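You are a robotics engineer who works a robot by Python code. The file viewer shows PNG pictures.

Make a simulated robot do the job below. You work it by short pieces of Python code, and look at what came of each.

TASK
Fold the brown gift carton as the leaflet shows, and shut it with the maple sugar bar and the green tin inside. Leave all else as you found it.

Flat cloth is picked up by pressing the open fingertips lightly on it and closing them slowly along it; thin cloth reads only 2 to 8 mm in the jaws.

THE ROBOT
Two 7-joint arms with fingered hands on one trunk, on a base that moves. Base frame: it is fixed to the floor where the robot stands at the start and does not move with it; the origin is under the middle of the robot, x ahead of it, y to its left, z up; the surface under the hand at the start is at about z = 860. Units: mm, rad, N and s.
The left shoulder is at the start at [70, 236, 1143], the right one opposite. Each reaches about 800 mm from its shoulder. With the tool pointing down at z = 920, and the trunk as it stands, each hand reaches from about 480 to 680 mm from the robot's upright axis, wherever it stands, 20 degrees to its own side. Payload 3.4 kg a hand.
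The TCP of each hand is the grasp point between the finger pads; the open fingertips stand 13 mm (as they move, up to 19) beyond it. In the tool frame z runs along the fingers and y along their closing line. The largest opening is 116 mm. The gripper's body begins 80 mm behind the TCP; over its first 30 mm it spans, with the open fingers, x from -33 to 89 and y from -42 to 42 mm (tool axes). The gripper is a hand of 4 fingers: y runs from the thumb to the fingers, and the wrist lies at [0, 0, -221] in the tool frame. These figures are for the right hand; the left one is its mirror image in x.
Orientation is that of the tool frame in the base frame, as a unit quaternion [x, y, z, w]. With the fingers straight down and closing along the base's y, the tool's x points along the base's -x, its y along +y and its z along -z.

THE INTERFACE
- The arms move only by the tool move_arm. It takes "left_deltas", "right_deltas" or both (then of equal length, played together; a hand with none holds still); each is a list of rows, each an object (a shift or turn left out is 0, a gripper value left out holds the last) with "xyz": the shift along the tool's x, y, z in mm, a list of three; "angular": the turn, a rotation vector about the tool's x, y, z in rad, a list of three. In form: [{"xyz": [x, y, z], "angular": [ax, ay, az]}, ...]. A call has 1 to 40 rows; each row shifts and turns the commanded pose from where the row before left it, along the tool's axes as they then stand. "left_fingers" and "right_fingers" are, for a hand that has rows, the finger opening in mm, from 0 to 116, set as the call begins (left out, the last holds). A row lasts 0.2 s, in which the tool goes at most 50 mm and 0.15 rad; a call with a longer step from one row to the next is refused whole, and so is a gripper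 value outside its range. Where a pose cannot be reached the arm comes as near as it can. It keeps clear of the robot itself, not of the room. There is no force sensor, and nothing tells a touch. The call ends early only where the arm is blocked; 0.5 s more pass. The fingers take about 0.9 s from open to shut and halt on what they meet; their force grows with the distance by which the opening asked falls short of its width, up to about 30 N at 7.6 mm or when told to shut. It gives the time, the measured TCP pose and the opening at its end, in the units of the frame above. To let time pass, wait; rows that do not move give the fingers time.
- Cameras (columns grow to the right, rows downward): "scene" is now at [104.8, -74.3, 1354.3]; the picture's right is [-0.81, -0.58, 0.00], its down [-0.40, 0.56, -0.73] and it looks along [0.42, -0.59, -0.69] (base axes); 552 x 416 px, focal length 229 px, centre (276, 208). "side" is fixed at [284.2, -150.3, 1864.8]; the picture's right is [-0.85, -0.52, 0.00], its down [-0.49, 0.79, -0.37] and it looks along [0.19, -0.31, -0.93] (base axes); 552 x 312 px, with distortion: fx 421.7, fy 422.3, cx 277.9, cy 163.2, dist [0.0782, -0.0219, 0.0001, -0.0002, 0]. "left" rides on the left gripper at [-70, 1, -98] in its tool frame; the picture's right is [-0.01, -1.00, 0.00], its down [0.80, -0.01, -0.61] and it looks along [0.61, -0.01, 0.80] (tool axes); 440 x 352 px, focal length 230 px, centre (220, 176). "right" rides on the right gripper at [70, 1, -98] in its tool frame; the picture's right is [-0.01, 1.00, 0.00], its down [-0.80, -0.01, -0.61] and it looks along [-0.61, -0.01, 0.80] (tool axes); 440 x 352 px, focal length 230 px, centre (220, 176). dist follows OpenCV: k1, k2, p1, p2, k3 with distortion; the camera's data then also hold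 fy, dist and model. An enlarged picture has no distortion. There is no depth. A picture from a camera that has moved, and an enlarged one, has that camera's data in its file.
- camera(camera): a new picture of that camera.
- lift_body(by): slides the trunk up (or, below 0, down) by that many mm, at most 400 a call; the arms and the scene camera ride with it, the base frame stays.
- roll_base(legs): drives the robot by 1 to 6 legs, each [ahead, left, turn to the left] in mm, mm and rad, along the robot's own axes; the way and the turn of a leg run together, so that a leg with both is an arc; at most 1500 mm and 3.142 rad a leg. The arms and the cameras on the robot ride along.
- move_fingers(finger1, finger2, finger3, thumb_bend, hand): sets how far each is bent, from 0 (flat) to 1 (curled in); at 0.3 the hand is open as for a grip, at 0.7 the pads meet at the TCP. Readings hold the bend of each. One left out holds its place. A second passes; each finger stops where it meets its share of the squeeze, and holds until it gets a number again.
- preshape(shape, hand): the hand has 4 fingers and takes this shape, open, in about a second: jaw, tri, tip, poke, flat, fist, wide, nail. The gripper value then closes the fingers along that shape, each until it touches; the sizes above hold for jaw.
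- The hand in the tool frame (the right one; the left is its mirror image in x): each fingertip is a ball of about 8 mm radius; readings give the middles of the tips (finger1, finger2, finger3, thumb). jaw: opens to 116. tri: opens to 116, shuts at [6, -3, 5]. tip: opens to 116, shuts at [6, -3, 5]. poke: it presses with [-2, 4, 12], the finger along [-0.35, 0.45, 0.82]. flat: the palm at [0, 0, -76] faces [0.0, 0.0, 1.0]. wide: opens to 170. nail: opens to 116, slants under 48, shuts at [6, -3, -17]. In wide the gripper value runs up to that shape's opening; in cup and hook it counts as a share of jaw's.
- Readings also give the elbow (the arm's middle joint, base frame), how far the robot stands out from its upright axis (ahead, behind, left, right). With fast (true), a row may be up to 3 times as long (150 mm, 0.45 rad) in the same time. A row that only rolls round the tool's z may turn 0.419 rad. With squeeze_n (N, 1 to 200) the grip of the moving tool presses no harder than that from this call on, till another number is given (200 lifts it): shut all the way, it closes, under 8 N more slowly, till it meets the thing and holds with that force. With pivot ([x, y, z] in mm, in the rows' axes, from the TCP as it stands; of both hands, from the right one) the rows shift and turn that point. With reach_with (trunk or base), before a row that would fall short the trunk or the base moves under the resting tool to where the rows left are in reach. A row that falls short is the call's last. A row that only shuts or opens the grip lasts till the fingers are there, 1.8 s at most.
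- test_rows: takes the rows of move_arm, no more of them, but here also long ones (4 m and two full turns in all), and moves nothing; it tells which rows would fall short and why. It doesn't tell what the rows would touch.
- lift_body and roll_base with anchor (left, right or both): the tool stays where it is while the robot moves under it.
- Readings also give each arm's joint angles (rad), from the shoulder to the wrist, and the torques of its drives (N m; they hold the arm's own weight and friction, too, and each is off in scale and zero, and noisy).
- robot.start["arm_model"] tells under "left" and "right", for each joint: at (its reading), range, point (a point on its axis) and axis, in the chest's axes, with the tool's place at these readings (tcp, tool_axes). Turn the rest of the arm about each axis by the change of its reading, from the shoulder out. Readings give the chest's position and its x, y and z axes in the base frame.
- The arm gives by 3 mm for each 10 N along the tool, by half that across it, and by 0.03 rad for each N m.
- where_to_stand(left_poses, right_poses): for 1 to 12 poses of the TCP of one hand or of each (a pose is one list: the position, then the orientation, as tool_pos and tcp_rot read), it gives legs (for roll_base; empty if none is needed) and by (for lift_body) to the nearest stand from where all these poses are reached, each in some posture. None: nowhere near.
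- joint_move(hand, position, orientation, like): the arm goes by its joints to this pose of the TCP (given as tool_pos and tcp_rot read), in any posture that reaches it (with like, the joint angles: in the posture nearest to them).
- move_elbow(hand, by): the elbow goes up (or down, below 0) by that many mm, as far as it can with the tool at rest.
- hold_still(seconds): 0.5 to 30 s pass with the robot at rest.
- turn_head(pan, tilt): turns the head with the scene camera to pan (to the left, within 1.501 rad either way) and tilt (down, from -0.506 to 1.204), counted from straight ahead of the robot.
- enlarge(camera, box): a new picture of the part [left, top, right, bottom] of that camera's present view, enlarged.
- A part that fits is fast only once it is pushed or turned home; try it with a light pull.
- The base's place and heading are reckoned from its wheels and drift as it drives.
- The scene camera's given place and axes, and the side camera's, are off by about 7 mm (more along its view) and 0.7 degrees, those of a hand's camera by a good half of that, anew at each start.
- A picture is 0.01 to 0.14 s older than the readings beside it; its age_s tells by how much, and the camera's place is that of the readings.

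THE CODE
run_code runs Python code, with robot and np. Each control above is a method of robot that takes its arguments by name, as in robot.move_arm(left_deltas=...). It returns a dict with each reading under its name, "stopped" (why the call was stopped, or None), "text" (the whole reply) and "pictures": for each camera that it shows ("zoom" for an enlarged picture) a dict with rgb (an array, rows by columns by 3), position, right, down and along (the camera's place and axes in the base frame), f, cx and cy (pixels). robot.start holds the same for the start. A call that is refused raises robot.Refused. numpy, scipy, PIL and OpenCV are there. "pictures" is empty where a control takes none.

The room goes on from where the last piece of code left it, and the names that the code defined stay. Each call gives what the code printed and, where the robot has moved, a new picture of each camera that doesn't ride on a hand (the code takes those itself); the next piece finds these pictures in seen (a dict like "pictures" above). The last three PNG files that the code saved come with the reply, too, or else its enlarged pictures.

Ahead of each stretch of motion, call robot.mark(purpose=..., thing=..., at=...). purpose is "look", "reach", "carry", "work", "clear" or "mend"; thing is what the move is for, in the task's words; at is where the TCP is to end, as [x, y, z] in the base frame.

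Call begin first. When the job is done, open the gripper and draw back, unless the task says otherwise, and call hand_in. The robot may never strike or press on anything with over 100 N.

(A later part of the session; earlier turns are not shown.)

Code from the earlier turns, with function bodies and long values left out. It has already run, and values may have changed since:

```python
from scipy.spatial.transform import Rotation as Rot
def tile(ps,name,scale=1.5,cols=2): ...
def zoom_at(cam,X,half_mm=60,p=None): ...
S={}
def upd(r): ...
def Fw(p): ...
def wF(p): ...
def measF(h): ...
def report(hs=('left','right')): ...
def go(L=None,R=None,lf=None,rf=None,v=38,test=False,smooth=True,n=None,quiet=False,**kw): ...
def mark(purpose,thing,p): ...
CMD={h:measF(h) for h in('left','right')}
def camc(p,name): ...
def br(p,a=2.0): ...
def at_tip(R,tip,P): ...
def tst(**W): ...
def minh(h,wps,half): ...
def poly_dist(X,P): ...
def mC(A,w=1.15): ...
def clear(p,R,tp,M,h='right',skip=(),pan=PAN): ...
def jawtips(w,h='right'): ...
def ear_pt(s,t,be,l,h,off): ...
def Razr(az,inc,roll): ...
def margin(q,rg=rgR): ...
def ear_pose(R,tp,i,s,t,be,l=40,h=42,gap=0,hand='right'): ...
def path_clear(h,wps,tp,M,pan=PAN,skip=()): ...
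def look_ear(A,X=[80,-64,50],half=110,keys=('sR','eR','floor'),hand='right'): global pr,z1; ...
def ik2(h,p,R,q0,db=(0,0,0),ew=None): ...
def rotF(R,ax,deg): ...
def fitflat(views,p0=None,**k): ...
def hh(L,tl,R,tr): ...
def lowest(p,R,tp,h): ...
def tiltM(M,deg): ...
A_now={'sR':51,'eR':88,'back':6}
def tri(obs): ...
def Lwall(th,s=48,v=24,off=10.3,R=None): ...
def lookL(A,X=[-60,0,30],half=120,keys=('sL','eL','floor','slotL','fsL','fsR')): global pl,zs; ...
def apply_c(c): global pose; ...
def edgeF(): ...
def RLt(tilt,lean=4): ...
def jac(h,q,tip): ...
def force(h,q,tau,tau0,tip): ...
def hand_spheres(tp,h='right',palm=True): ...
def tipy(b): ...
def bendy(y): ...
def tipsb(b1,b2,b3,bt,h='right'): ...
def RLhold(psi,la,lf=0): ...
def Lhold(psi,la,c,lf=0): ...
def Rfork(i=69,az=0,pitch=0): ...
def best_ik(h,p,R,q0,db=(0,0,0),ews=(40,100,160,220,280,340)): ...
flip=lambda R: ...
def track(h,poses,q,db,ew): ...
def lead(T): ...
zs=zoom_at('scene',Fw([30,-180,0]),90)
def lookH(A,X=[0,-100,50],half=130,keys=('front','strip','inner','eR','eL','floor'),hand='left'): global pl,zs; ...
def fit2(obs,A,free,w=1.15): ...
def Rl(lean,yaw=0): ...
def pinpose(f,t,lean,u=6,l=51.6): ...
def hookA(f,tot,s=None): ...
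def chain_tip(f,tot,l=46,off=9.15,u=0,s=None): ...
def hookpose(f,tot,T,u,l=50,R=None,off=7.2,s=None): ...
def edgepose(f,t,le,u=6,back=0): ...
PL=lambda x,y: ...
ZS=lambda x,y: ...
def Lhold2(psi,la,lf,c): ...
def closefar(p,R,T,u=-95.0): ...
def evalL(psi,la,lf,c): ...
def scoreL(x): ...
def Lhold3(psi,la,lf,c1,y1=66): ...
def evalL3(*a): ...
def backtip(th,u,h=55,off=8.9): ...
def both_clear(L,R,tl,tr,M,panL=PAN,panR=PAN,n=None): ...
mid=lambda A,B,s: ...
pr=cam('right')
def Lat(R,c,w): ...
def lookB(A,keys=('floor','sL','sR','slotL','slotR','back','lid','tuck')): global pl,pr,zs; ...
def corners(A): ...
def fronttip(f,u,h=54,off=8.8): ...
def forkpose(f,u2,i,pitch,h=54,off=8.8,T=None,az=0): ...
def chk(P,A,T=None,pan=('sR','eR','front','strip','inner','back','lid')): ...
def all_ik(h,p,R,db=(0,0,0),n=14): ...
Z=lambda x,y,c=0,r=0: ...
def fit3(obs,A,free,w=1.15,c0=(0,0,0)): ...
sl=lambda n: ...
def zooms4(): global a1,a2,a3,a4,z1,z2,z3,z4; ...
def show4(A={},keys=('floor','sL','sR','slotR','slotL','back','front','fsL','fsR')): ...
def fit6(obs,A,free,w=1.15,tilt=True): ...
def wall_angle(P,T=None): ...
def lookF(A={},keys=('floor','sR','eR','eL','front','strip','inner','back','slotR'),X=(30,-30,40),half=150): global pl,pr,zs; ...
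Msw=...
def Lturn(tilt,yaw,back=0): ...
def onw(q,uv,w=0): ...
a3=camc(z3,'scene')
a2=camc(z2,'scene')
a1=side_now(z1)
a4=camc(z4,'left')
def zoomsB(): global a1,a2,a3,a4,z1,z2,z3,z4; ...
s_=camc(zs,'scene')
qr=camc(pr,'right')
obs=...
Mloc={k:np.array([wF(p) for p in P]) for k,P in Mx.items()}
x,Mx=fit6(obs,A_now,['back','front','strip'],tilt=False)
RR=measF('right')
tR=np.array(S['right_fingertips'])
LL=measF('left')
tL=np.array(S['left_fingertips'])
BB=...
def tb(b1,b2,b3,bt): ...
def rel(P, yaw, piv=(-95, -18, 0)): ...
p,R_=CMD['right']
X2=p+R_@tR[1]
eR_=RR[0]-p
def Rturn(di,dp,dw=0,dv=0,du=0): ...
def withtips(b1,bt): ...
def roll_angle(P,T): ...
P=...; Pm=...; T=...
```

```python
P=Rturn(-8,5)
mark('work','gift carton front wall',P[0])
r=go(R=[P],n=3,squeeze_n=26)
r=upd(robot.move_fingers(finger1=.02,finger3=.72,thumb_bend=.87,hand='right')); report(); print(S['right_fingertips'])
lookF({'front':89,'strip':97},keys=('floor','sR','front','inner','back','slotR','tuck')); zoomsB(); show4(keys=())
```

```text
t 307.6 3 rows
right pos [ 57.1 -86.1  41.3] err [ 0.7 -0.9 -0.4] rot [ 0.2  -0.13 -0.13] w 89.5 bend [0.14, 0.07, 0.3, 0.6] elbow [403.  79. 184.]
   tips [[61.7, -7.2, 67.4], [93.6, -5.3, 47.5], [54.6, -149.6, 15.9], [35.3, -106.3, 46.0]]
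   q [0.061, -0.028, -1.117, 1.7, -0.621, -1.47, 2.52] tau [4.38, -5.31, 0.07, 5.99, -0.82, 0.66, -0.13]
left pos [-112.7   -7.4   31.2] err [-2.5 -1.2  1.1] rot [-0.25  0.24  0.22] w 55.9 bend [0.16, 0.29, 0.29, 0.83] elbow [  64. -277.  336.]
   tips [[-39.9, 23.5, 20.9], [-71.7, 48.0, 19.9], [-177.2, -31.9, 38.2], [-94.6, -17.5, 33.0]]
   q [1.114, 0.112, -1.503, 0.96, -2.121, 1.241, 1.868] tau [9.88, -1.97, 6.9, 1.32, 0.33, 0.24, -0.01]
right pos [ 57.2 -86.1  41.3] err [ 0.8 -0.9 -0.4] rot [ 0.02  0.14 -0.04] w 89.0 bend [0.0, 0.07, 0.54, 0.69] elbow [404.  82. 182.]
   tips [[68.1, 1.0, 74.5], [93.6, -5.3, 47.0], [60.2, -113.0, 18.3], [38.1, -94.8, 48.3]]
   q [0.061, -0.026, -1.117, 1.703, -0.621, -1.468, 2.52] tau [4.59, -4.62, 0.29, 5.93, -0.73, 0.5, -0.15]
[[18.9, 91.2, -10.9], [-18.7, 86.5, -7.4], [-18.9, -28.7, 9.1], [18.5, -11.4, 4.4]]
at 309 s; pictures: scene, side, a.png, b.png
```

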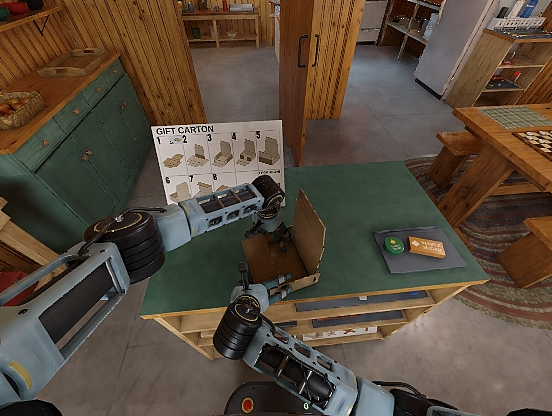

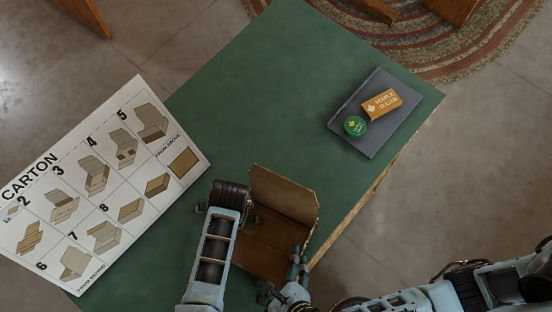

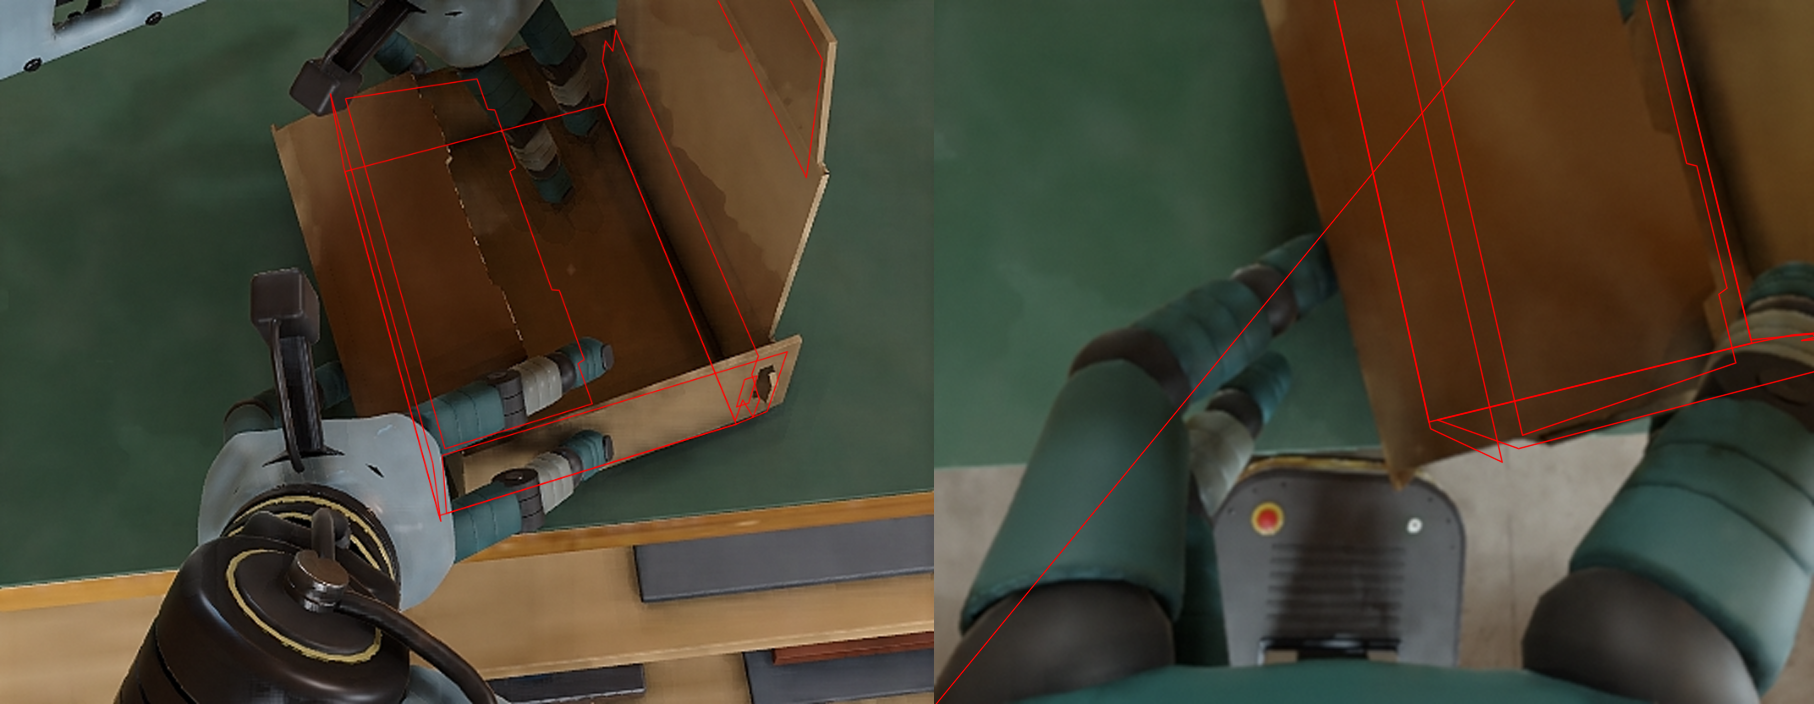

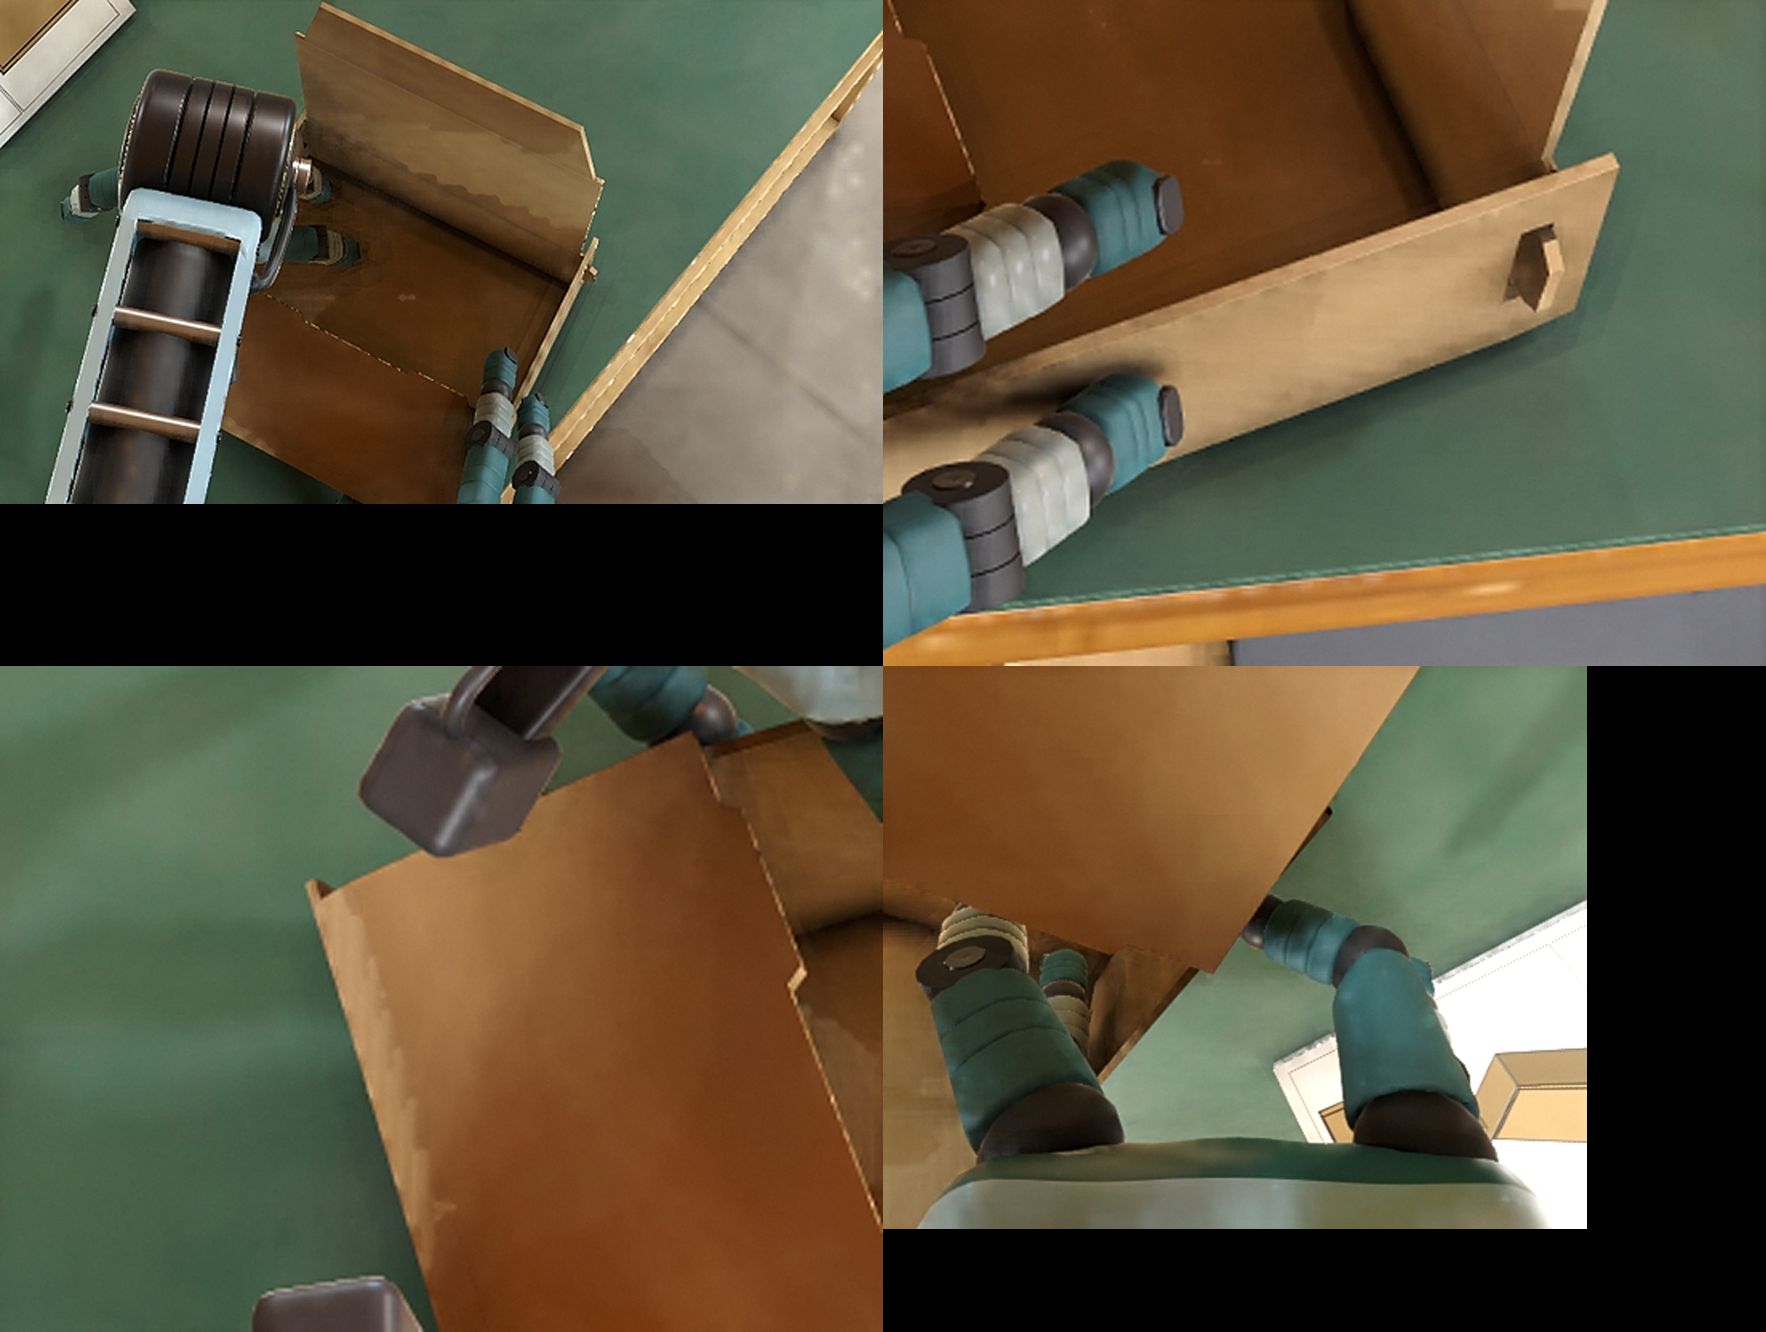

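```python
r=upd(robot.hold_still(seconds=.7)); report(); print(S['right_fingertips'])
lookF({'front':89,'strip':97},keys=('floor','sR','front','inner','back','slotR','tuck')); zoomsB(); show4(keys=())
```

```text
left pos [-112.5   -7.3   31.2] err [-2.4 -1.1  1.1] rot [-0.26  0.24  0.07] w 55.9 bend [0.16, 0.29, 0.29, 0.83] elbow [  64. -277.  336.]
   tips [[-39.8, 23.4, 20.9], [-71.5, 47.9, 19.9], [-177.2, -31.6, 38.2], [-94.5, -17.5, 33.0]]
   q [1.114, 0.112, -1.503, 0.96, -2.121, 1.241, 1.868] tau [9.53, -1.44, 6.9, 0.76, 0.35, 0.21, -0.05]
right pos [ 57.1 -85.9  41.2] err [ 0.7 -0.7 -0.5] rot [ 0.22  0.02 -0.13] w 88.0 bend [0.02, 0.07, 0.59, 0.68] elbow [404.  82. 182.]
   tips [[67.0, -0.5, 74.6], [94.6, -4.6, 47.9], [61.8, -106.5, 19.3], [37.2, -95.3, 47.7]]
   q [0.061, -0.024, -1.117, 1.703, -0.62, -1.468, 2.519] tau [4.36, -5.17, 0.31, 5.7, -0.78, 0.43, -0.08]
[[19.5, 89.5, -10.5], [-19.0, 87.3, -8.3], [-19.0, -22.2, 8.7], [18.8, -12.3, 5.0]]
at 309 s; pictures: scene, side, a.png, b.png
```

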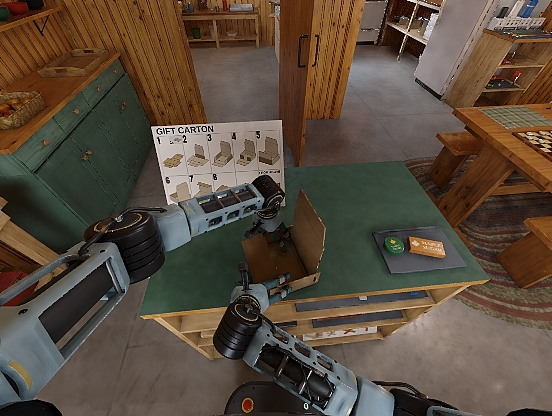

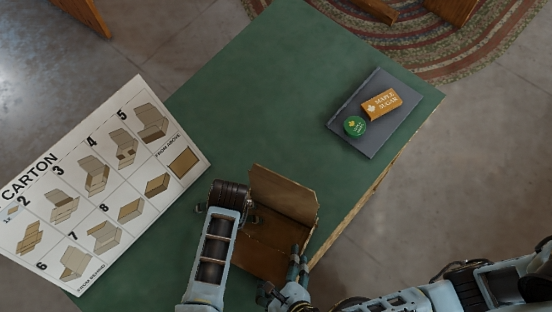

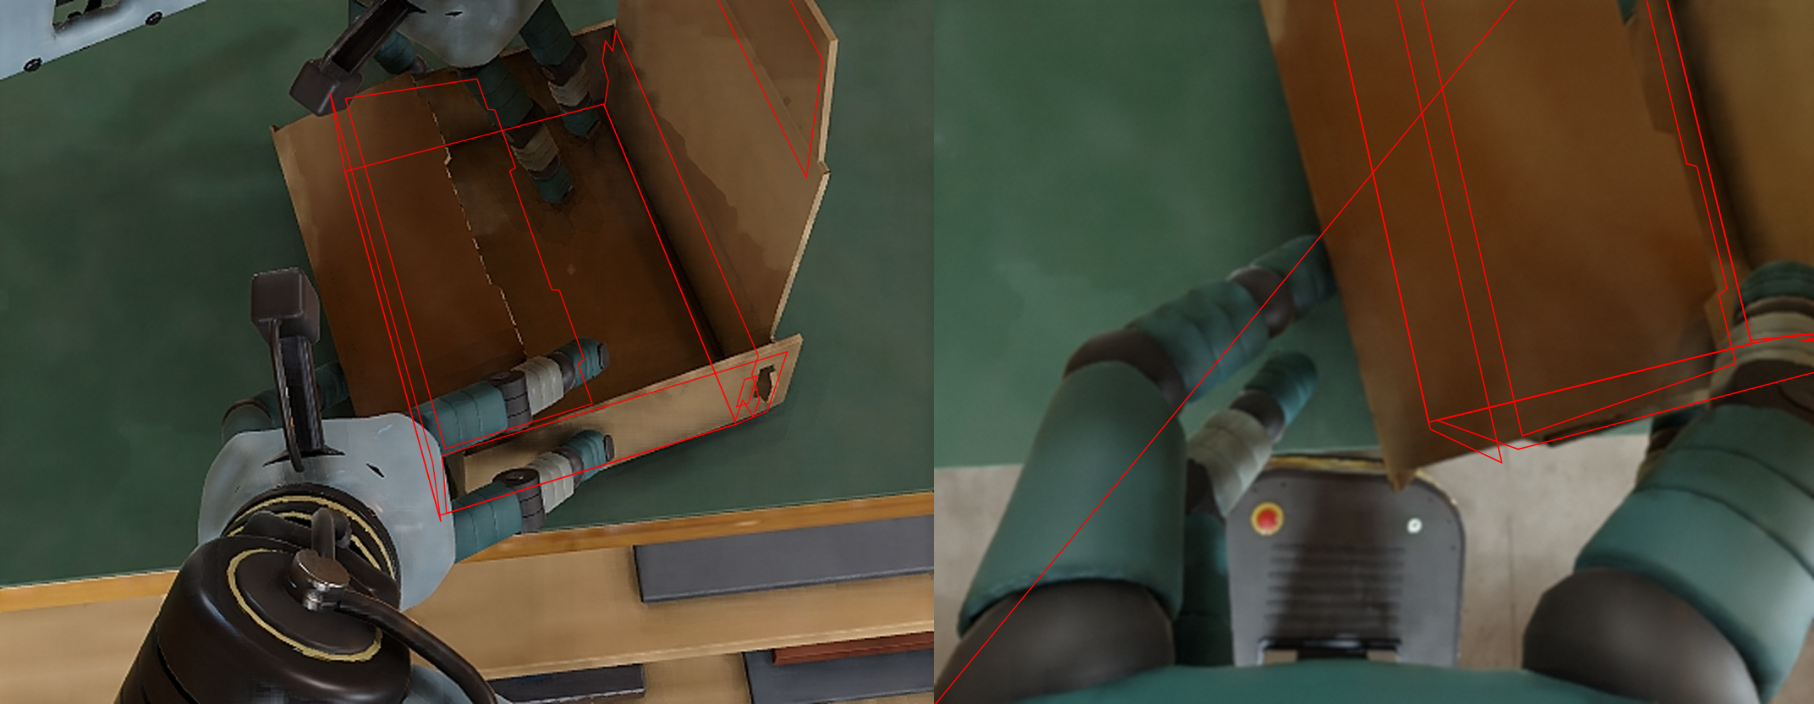

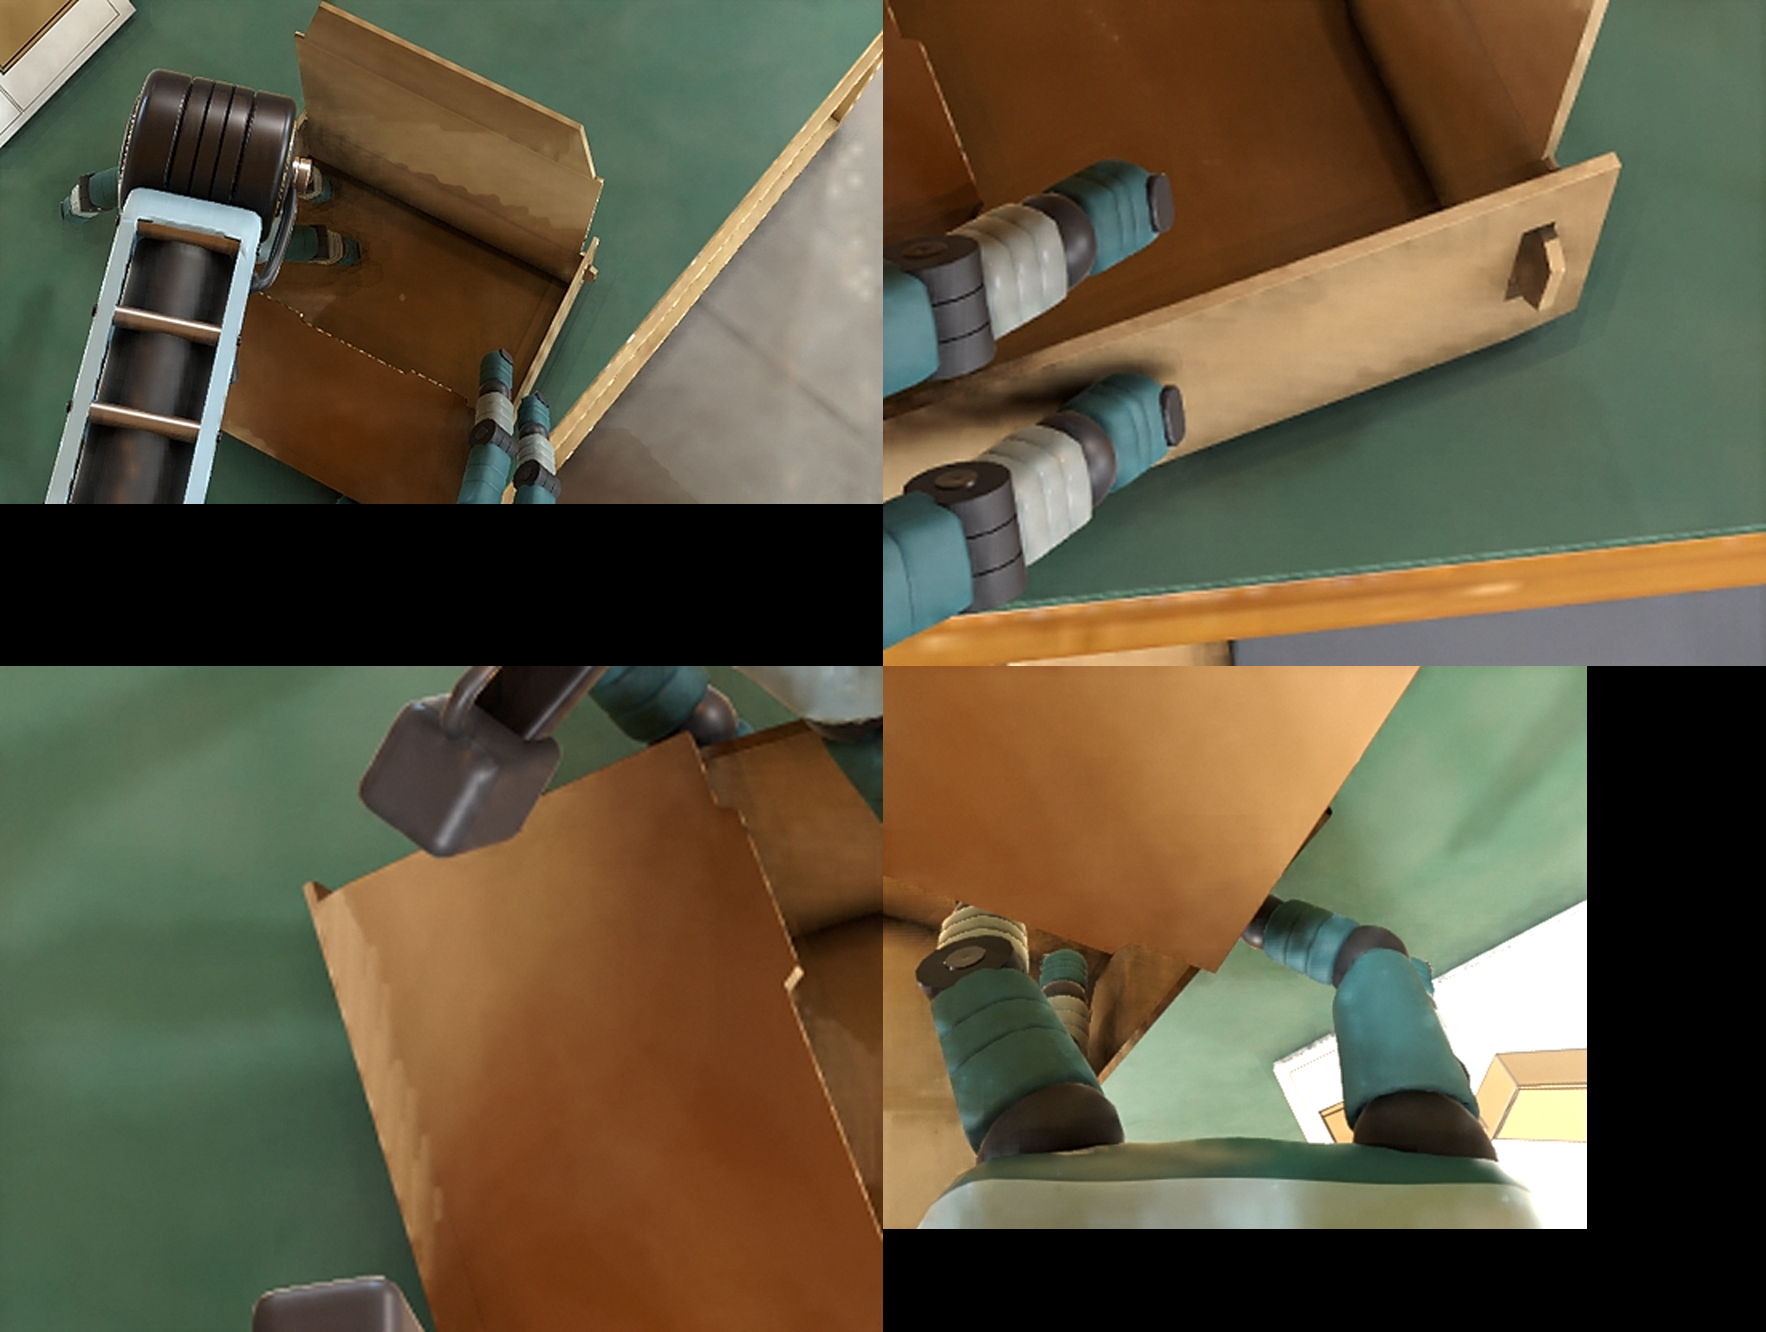

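```python
s_=camc(zs,'scene'); k_=zs['rgb'].shape[1]/934; qr=camc(pr,'right')
obs=[(a3,('front',1),Z(309,884,0,1)),(a3,('inner',1),Z(690,733,0,1)),(a3,('inner',5),Z(787,988,0,1)),(a2,'slotR',Z(1534,260,1)),(a2,('sR',2),Z(1617,160,1)),(a2,('sR',3),Z(1574,306,1)),
     (s_,('tuck',2),ZS(834,41)),(s_,('lid',2),ZS(827,173)),(qr,('front',2),PL(1399,488)),(a4,('inner',1),Z(1215,972,1,1)),(a1,('tuck',2),Z(583,128)),(a1,('sR',2),Z(596,238)),(a1,('lid',1),Z(298,35))]
x,Mx=fit6(obs,A_now,['back','front','strip','sR'])
x,Mx=fit6(obs,A_now,['back','front','strip','sR'],tilt=False)
```

```text
{'back': 88.6, 'front': 61.0, 'strip': 98.1, 'sR': 89.7} [-0.3  4.9 -2.2 -0.6 -0.9 -2.4] res [ 0.9  0.2 -0.3 -0.5 -0.5 -0.4 -1.8 -0.5  0.1 -0.1 -1.1 -0.2 -0.4  0.4 -0.5 -0.1  0.4  0.5 -0.8 -2.7  0.  -0.1  1.9 -0.9  0.9 -1. ]
{'back': 88.2, 'front': 61.5, 'strip': 100.0, 'sR': 88.3} [-1.6  4.5 -2.5  0.   0.   0. ] res [-0.3 -1.  -0.4 -0.7 -0.3 -0.3 -1.9 -1.5  0.3 -0.  -1.4 -2.7 -0.   0.8 -0.2 -0.   0.7  0.8 -0.8 -2.3  1.5  0.9  2.6 -0.6  0.7 -0.6]
at 309 s; pictures: none, as the robot has not moved
```

```python
apply_c((-0.8,4.7,-2.3)); A_now.update(front=61,strip=98.5); report()
RR=measF('right'); tR=np.array(S['right_fingertips']); LL=measF('left'); tL=np.array(S['left_fingertips'])
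Xt=LL[0]+LL[1]@tL[3]; psi_=np.degrees(np.arctan2(LL[1][1,1],LL[1][0,1])); print(psi_,np.degrees(np.arcsin(-LL[1][2,1])),np.degrees(np.arcsin(LL[1][2,0])))
tLp=tL.copy(); tLp[0]=[-19,83,-3.5]
for tilt,yaw,back in[(10,0,0),(10,3,0),(10,6,0),(11,5,-2),(12,8,-3),(12,10,-3)]:
    P=Lturn(tilt,yaw,back)
    print(tilt,yaw,back,min(clear(*P,tLp,M,'left',pan=['inner'],skip=('T',))['inner'] for M in Msw),clear(*P,tLp,mC(A_now),'left',pan=['back','lid','tuck']),clear(*P,tLp,mC(A_now),'left',pan=['sL'],skip=('Td0',))['sL'],(P[0]+tLp[:3]@P[1].T).round(0).tolist(),hh(P,tLp,RR,tR))
```

```text
left pos [-112.1   -7.5   31.2] err [-2.5 -1.   1.1] rot [-0.25  0.25  0.07] w 55.9 bend [0.16, 0.29, 0.29, 0.83] elbow [  54. -284.  336.]
   tips [[-38.2, 20.2, 20.9], [-68.9, 46.1, 19.9], [-177.7, -29.2, 38.2], [-94.5, -18.4, 33.0]]
   q [1.114, 0.112, -1.503, 0.96, -2.121, 1.241, 1.868] tau [9.53, -1.44, 6.9, 0.76, 0.35, 0.21, -0.05]
right pos [ 54.3 -92.8  41.2] err [ 0.7 -0.8 -0.5] rot [ 0.22  0.01 -0.13] w 88.0 bend [0.02, 0.07, 0.59, 0.68] elbow [408.  61. 182.]
   tips [[67.5, -7.9, 74.6], [94.9, -13.1, 47.9], [58.1, -113.6, 19.3], [33.9, -101.5, 47.7]]
   q [0.061, -0.024, -1.117, 1.703, -0.62, -1.468, 2.519] tau [4.36, -5.17, 0.31, 5.7, -0.78, 0.43, -0.08]
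34.57655707039949 7.204774620748501 6.9270819678001825
10 0 0 (-1.2, '1d0.7') {'back': (11.8, '2d0.0'), 'lid': (21.3, '2d0.6'), 'tuck': (67.0, 'palm')} (1.4, '2d0.9') [[-33.0, 24.0, 35.0], [-68.0, 47.0, 30.0], [-178.0, -29.0, 25.0]] (95.8, '1d0.3', '1d0.0')
10 3 0 (1.1, '1d0.7') {'back': (10.5, '2d0.0'), 'lid': (20.3, '2d0.6'), 'tuck': (67.6, 'palm')} (-1.4, '2d0.9') [[-35.0, 27.0, 35.0], [-71.0, 48.0, 30.0], [-177.0, -33.0, 25.0]] (98.4, '1d0.3', '1d0.0')
10 6 0 (3.4, '1d0.7') {'back': (9.4, '2d0.0'), 'lid': (19.4, '2d0.6'), 'tuck': (68.2, 'palm')} (-4.3, '2d0.9') [[-37.0, 30.0, 35.0], [-75.0, 49.0, 30.0], [-176.0, -38.0, 25.0]] (99.2, 'cam', 'cam')
11 5 -2 (2.3, '1d0.7') {'back': (9.8, '2d0.0'), 'lid': (19.8, '2d0.6'), 'tuck': (72.4, 'palm')} (-2.7, '2d0.9') [[-37.0, 29.0, 38.0], [-73.0, 49.0, 34.0], [-176.0, -36.0, 23.0]] (99.6, '1d0.3', '1d0.0')
12 8 -3 (4.4, '1d0.7') {'back': (8.9, '2d0.0'), 'lid': (19.0, '2d0.4'), 'tuck': (76.2, 'palm')} (-6.1, '2d0.7') [[-39.0, 32.0, 40.0], [-77.0, 50.0, 36.0], [-175.0, -40.0, 21.0]] (98.2, 'cam', 'Td0.1')
12 10 -3 (5.7, '1d0.7') {'back': (8.4, '2d0.0'), 'lid': (18.6, '2d0.4'), 'tuck': (76.8, 'palm')} (-8.1, '2d0.7') [[-41.0, 34.0, 40.0], [-79.0, 51.0, 36.0], [-174.0, -43.0, 21.0]] (96.7, 'cam', 'Td0.1')
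at 309 s; pictures: none, as the robot has not moved
```

```python
for tilt,yaw,back in[(-8,0,0),(-8,4,0),(-8,7,0),(-7,4,3),(-9,7,-2),(-9,10,-2)]:
    P=Lturn(tilt,yaw,back)
    print(tilt,yaw,back,min(clear(*P,tLp,M,'left',pan=['inner'],skip=('T',))['inner'] for M in Msw),clear(*P,tLp,mC(A_now),'left',pan=['back','lid','tuck']),clear(*P,tLp,mC(A_now),'left',pan=['sL'],skip=('Td0',))['sL'],(P[0]+tLp[:3]@P[1].T).round(0).tolist(),hh(P,tLp,RR,tR))
```

```text
-8 0 0 (-4.0, '1p0.2') {'back': (13.3, '2d0.0'), 'lid': (19.6, '2d1.0'), 'tuck': (25.1, 'wrist')} (5.5, '2p0.3') [[-35.0, 22.0, 12.0], [-71.0, 45.0, 12.0], [-177.0, -28.0, 49.0]] (87.6, 'cam', 'cam')
-8 4 0 (-1.1, '1p0.2') {'back': (11.8, '2d0.0'), 'lid': (18.0, '2d1.0'), 'tuck': (22.0, 'wrist')} (1.6, '2p0.2') [[-38.0, 26.0, 12.0], [-75.0, 46.0, 12.0], [-176.0, -34.0, 49.0]] (86.5, 'cam', 'cam')
-8 7 0 (1.1, '1p0.2') {'back': (10.9, '2d0.0'), 'lid': (16.9, '2d1.0'), 'tuck': (19.7, 'wrist')} (-1.6, '2d0.0') [[-41.0, 29.0, 12.0], [-79.0, 47.0, 12.0], [-175.0, -38.0, 49.0]] (86.1, 'cam', 'cam')
-7 4 3 (-0.3, '1p0.2') {'back': (12.7, '2d0.0'), 'lid': (17.0, '2p0.2'), 'tuck': (13.1, 'wrist')} (0.6, '2p0.3') [[-38.0, 25.0, 11.0], [-75.0, 45.0, 10.0], [-176.0, -33.0, 48.0]] (88.5, 'cam', 'cam')
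-9 7 -2 (0.6, '1p0.2') {'back': (10.5, '2d0.0'), 'lid': (17.2, '2d1.0'), 'tuck': (24.7, 'wrist')} (-1.8, '2d0.0') [[-41.0, 30.0, 12.0], [-79.0, 48.0, 13.0], [-174.0, -39.0, 49.0]] (84.8, 'cam', 'cam')
-9 10 -2 (2.8, '1p0.2') {'back': (9.8, '2d0.0'), 'lid': (16.2, '2d1.0'), 'tuck': (22.4, 'wrist')} (-5.3, '2d0.0') [[-43.0, 32.0, 12.0], [-82.0, 48.0, 13.0], [-173.0, -43.0, 49.0]] (84.6, 'cam', 'cam')
at 309 s; pictures: none, as the robot has not moved
```

```python
for f in(58,61,64,68,74,80,86,90):
    M=mC({**A_now,'front':f,'strip':98.5}); print(f,clear(*RR,tR,M,pan=['inner'],skip=('T','3')),clear(*LL,tL,M,'left',pan=['inner'],skip=('T',)))
z1=zoom_at('right',Fw([72,-28,82]),30); z2=zoom_at('scene',Fw([72,-28,82]),35); z3=zoom_at('side',Fw([72,-28,82]),40); z4=zoom_at('scene',Fw([85,-62,40]),40)
tile([br(z,1.5) for z in(z1,z2,z3,z4)],'b.png',1.5)
```

```text
58 {'inner': (3.2, '1d0.7')} {'inner': (21.0, '1p0.8')}
61 {'inner': (1.9, '1d0.6')} {'inner': (18.0, '1p0.8')}
64 {'inner': (1.1, '1d0.6')} {'inner': (15.2, '1p0.7')}
68 {'inner': (-0.0, '1d0.4')} {'inner': (11.9, '1p0.7')}
74 {'inner': (-1.5, '1d0.1')} {'inner': (7.6, '1p0.3')}
80 {'inner': (-0.8, '1d0.0')} {'inner': (3.9, '1p0.2')}
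86 {'inner': (4.8, '1d0.0')} {'inner': (2.1, '1d1.0')}
90 {'inner': (6.9, '2d0.0')} {'inner': (-0.7, '1d0.9')}
at 309 s; pictures: b.png
```

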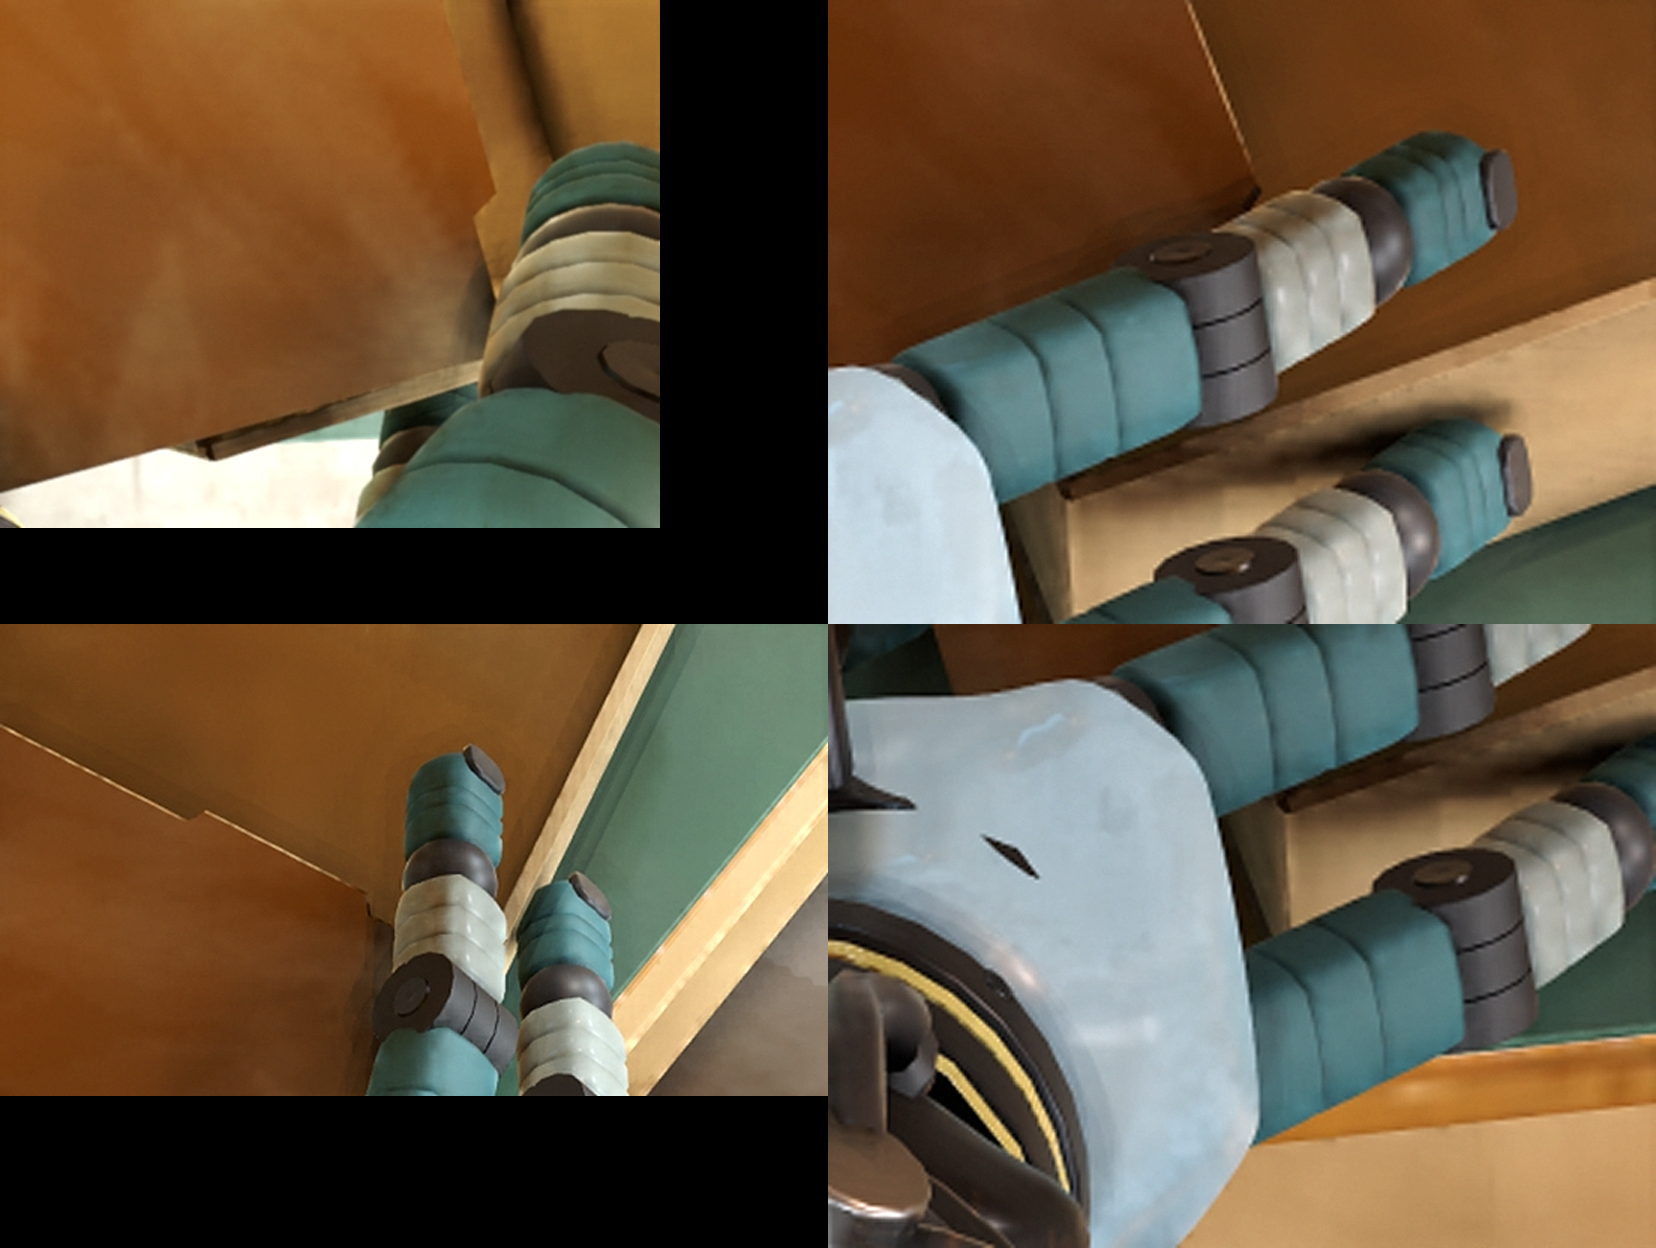

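```python
mark('work','gift carton front wall',RR[0])
r=upd(robot.move_fingers(finger2=.36,hand='right')); report(); print(S['right_fingertips'])
lookF({},keys=('floor','sR','front','inner','back','slotR','tuck')); zoomsB(); show4(keys=())
```

```text
left pos [-112.2   -7.6   31.2] err [-2.6 -1.1  1.1] rot [-0.25  0.25  0.07] w 56.1 bend [0.16, 0.29, 0.29, 0.83] elbow [  54. -284.  336.]
   tips [[-38.3, 20.1, 20.9], [-69.0, 46.0, 19.9], [-177.8, -29.3, 38.2], [-95.0, -20.2, 32.3]]
   q [1.114, 0.112, -1.503, 0.958, -2.121, 1.241, 1.866] tau [9.47, -1.43, 6.3, 1.13, 0.52, 0.24, 0.02]
right pos [ 54.6 -92.7  41.4] err [ 1.  -0.7 -0.3] rot [ 0.35 -0.1  -0.43] w 89.1 bend [0.01, 0.09, 0.72, 0.68] elbow [406.  61. 181.]
   tips [[68.7, -6.5, 73.9], [93.7, -14.0, 46.0], [65.9, -98.2, 26.4], [34.2, -101.3, 47.9]]
   q [0.061, -0.028, -1.119, 1.7, -0.623, -1.471, 2.52] tau [4.45, -5.73, 0.17, 5.59, -0.7, 0.68, -0.1]
[[18.6, 90.9, -9.6], [-19.1, 85.8, -5.6], [-18.8, -4.6, 3.1], [18.8, -12.3, 5.0]]
at 311 s; pictures: scene, side, a.png, b.png
```

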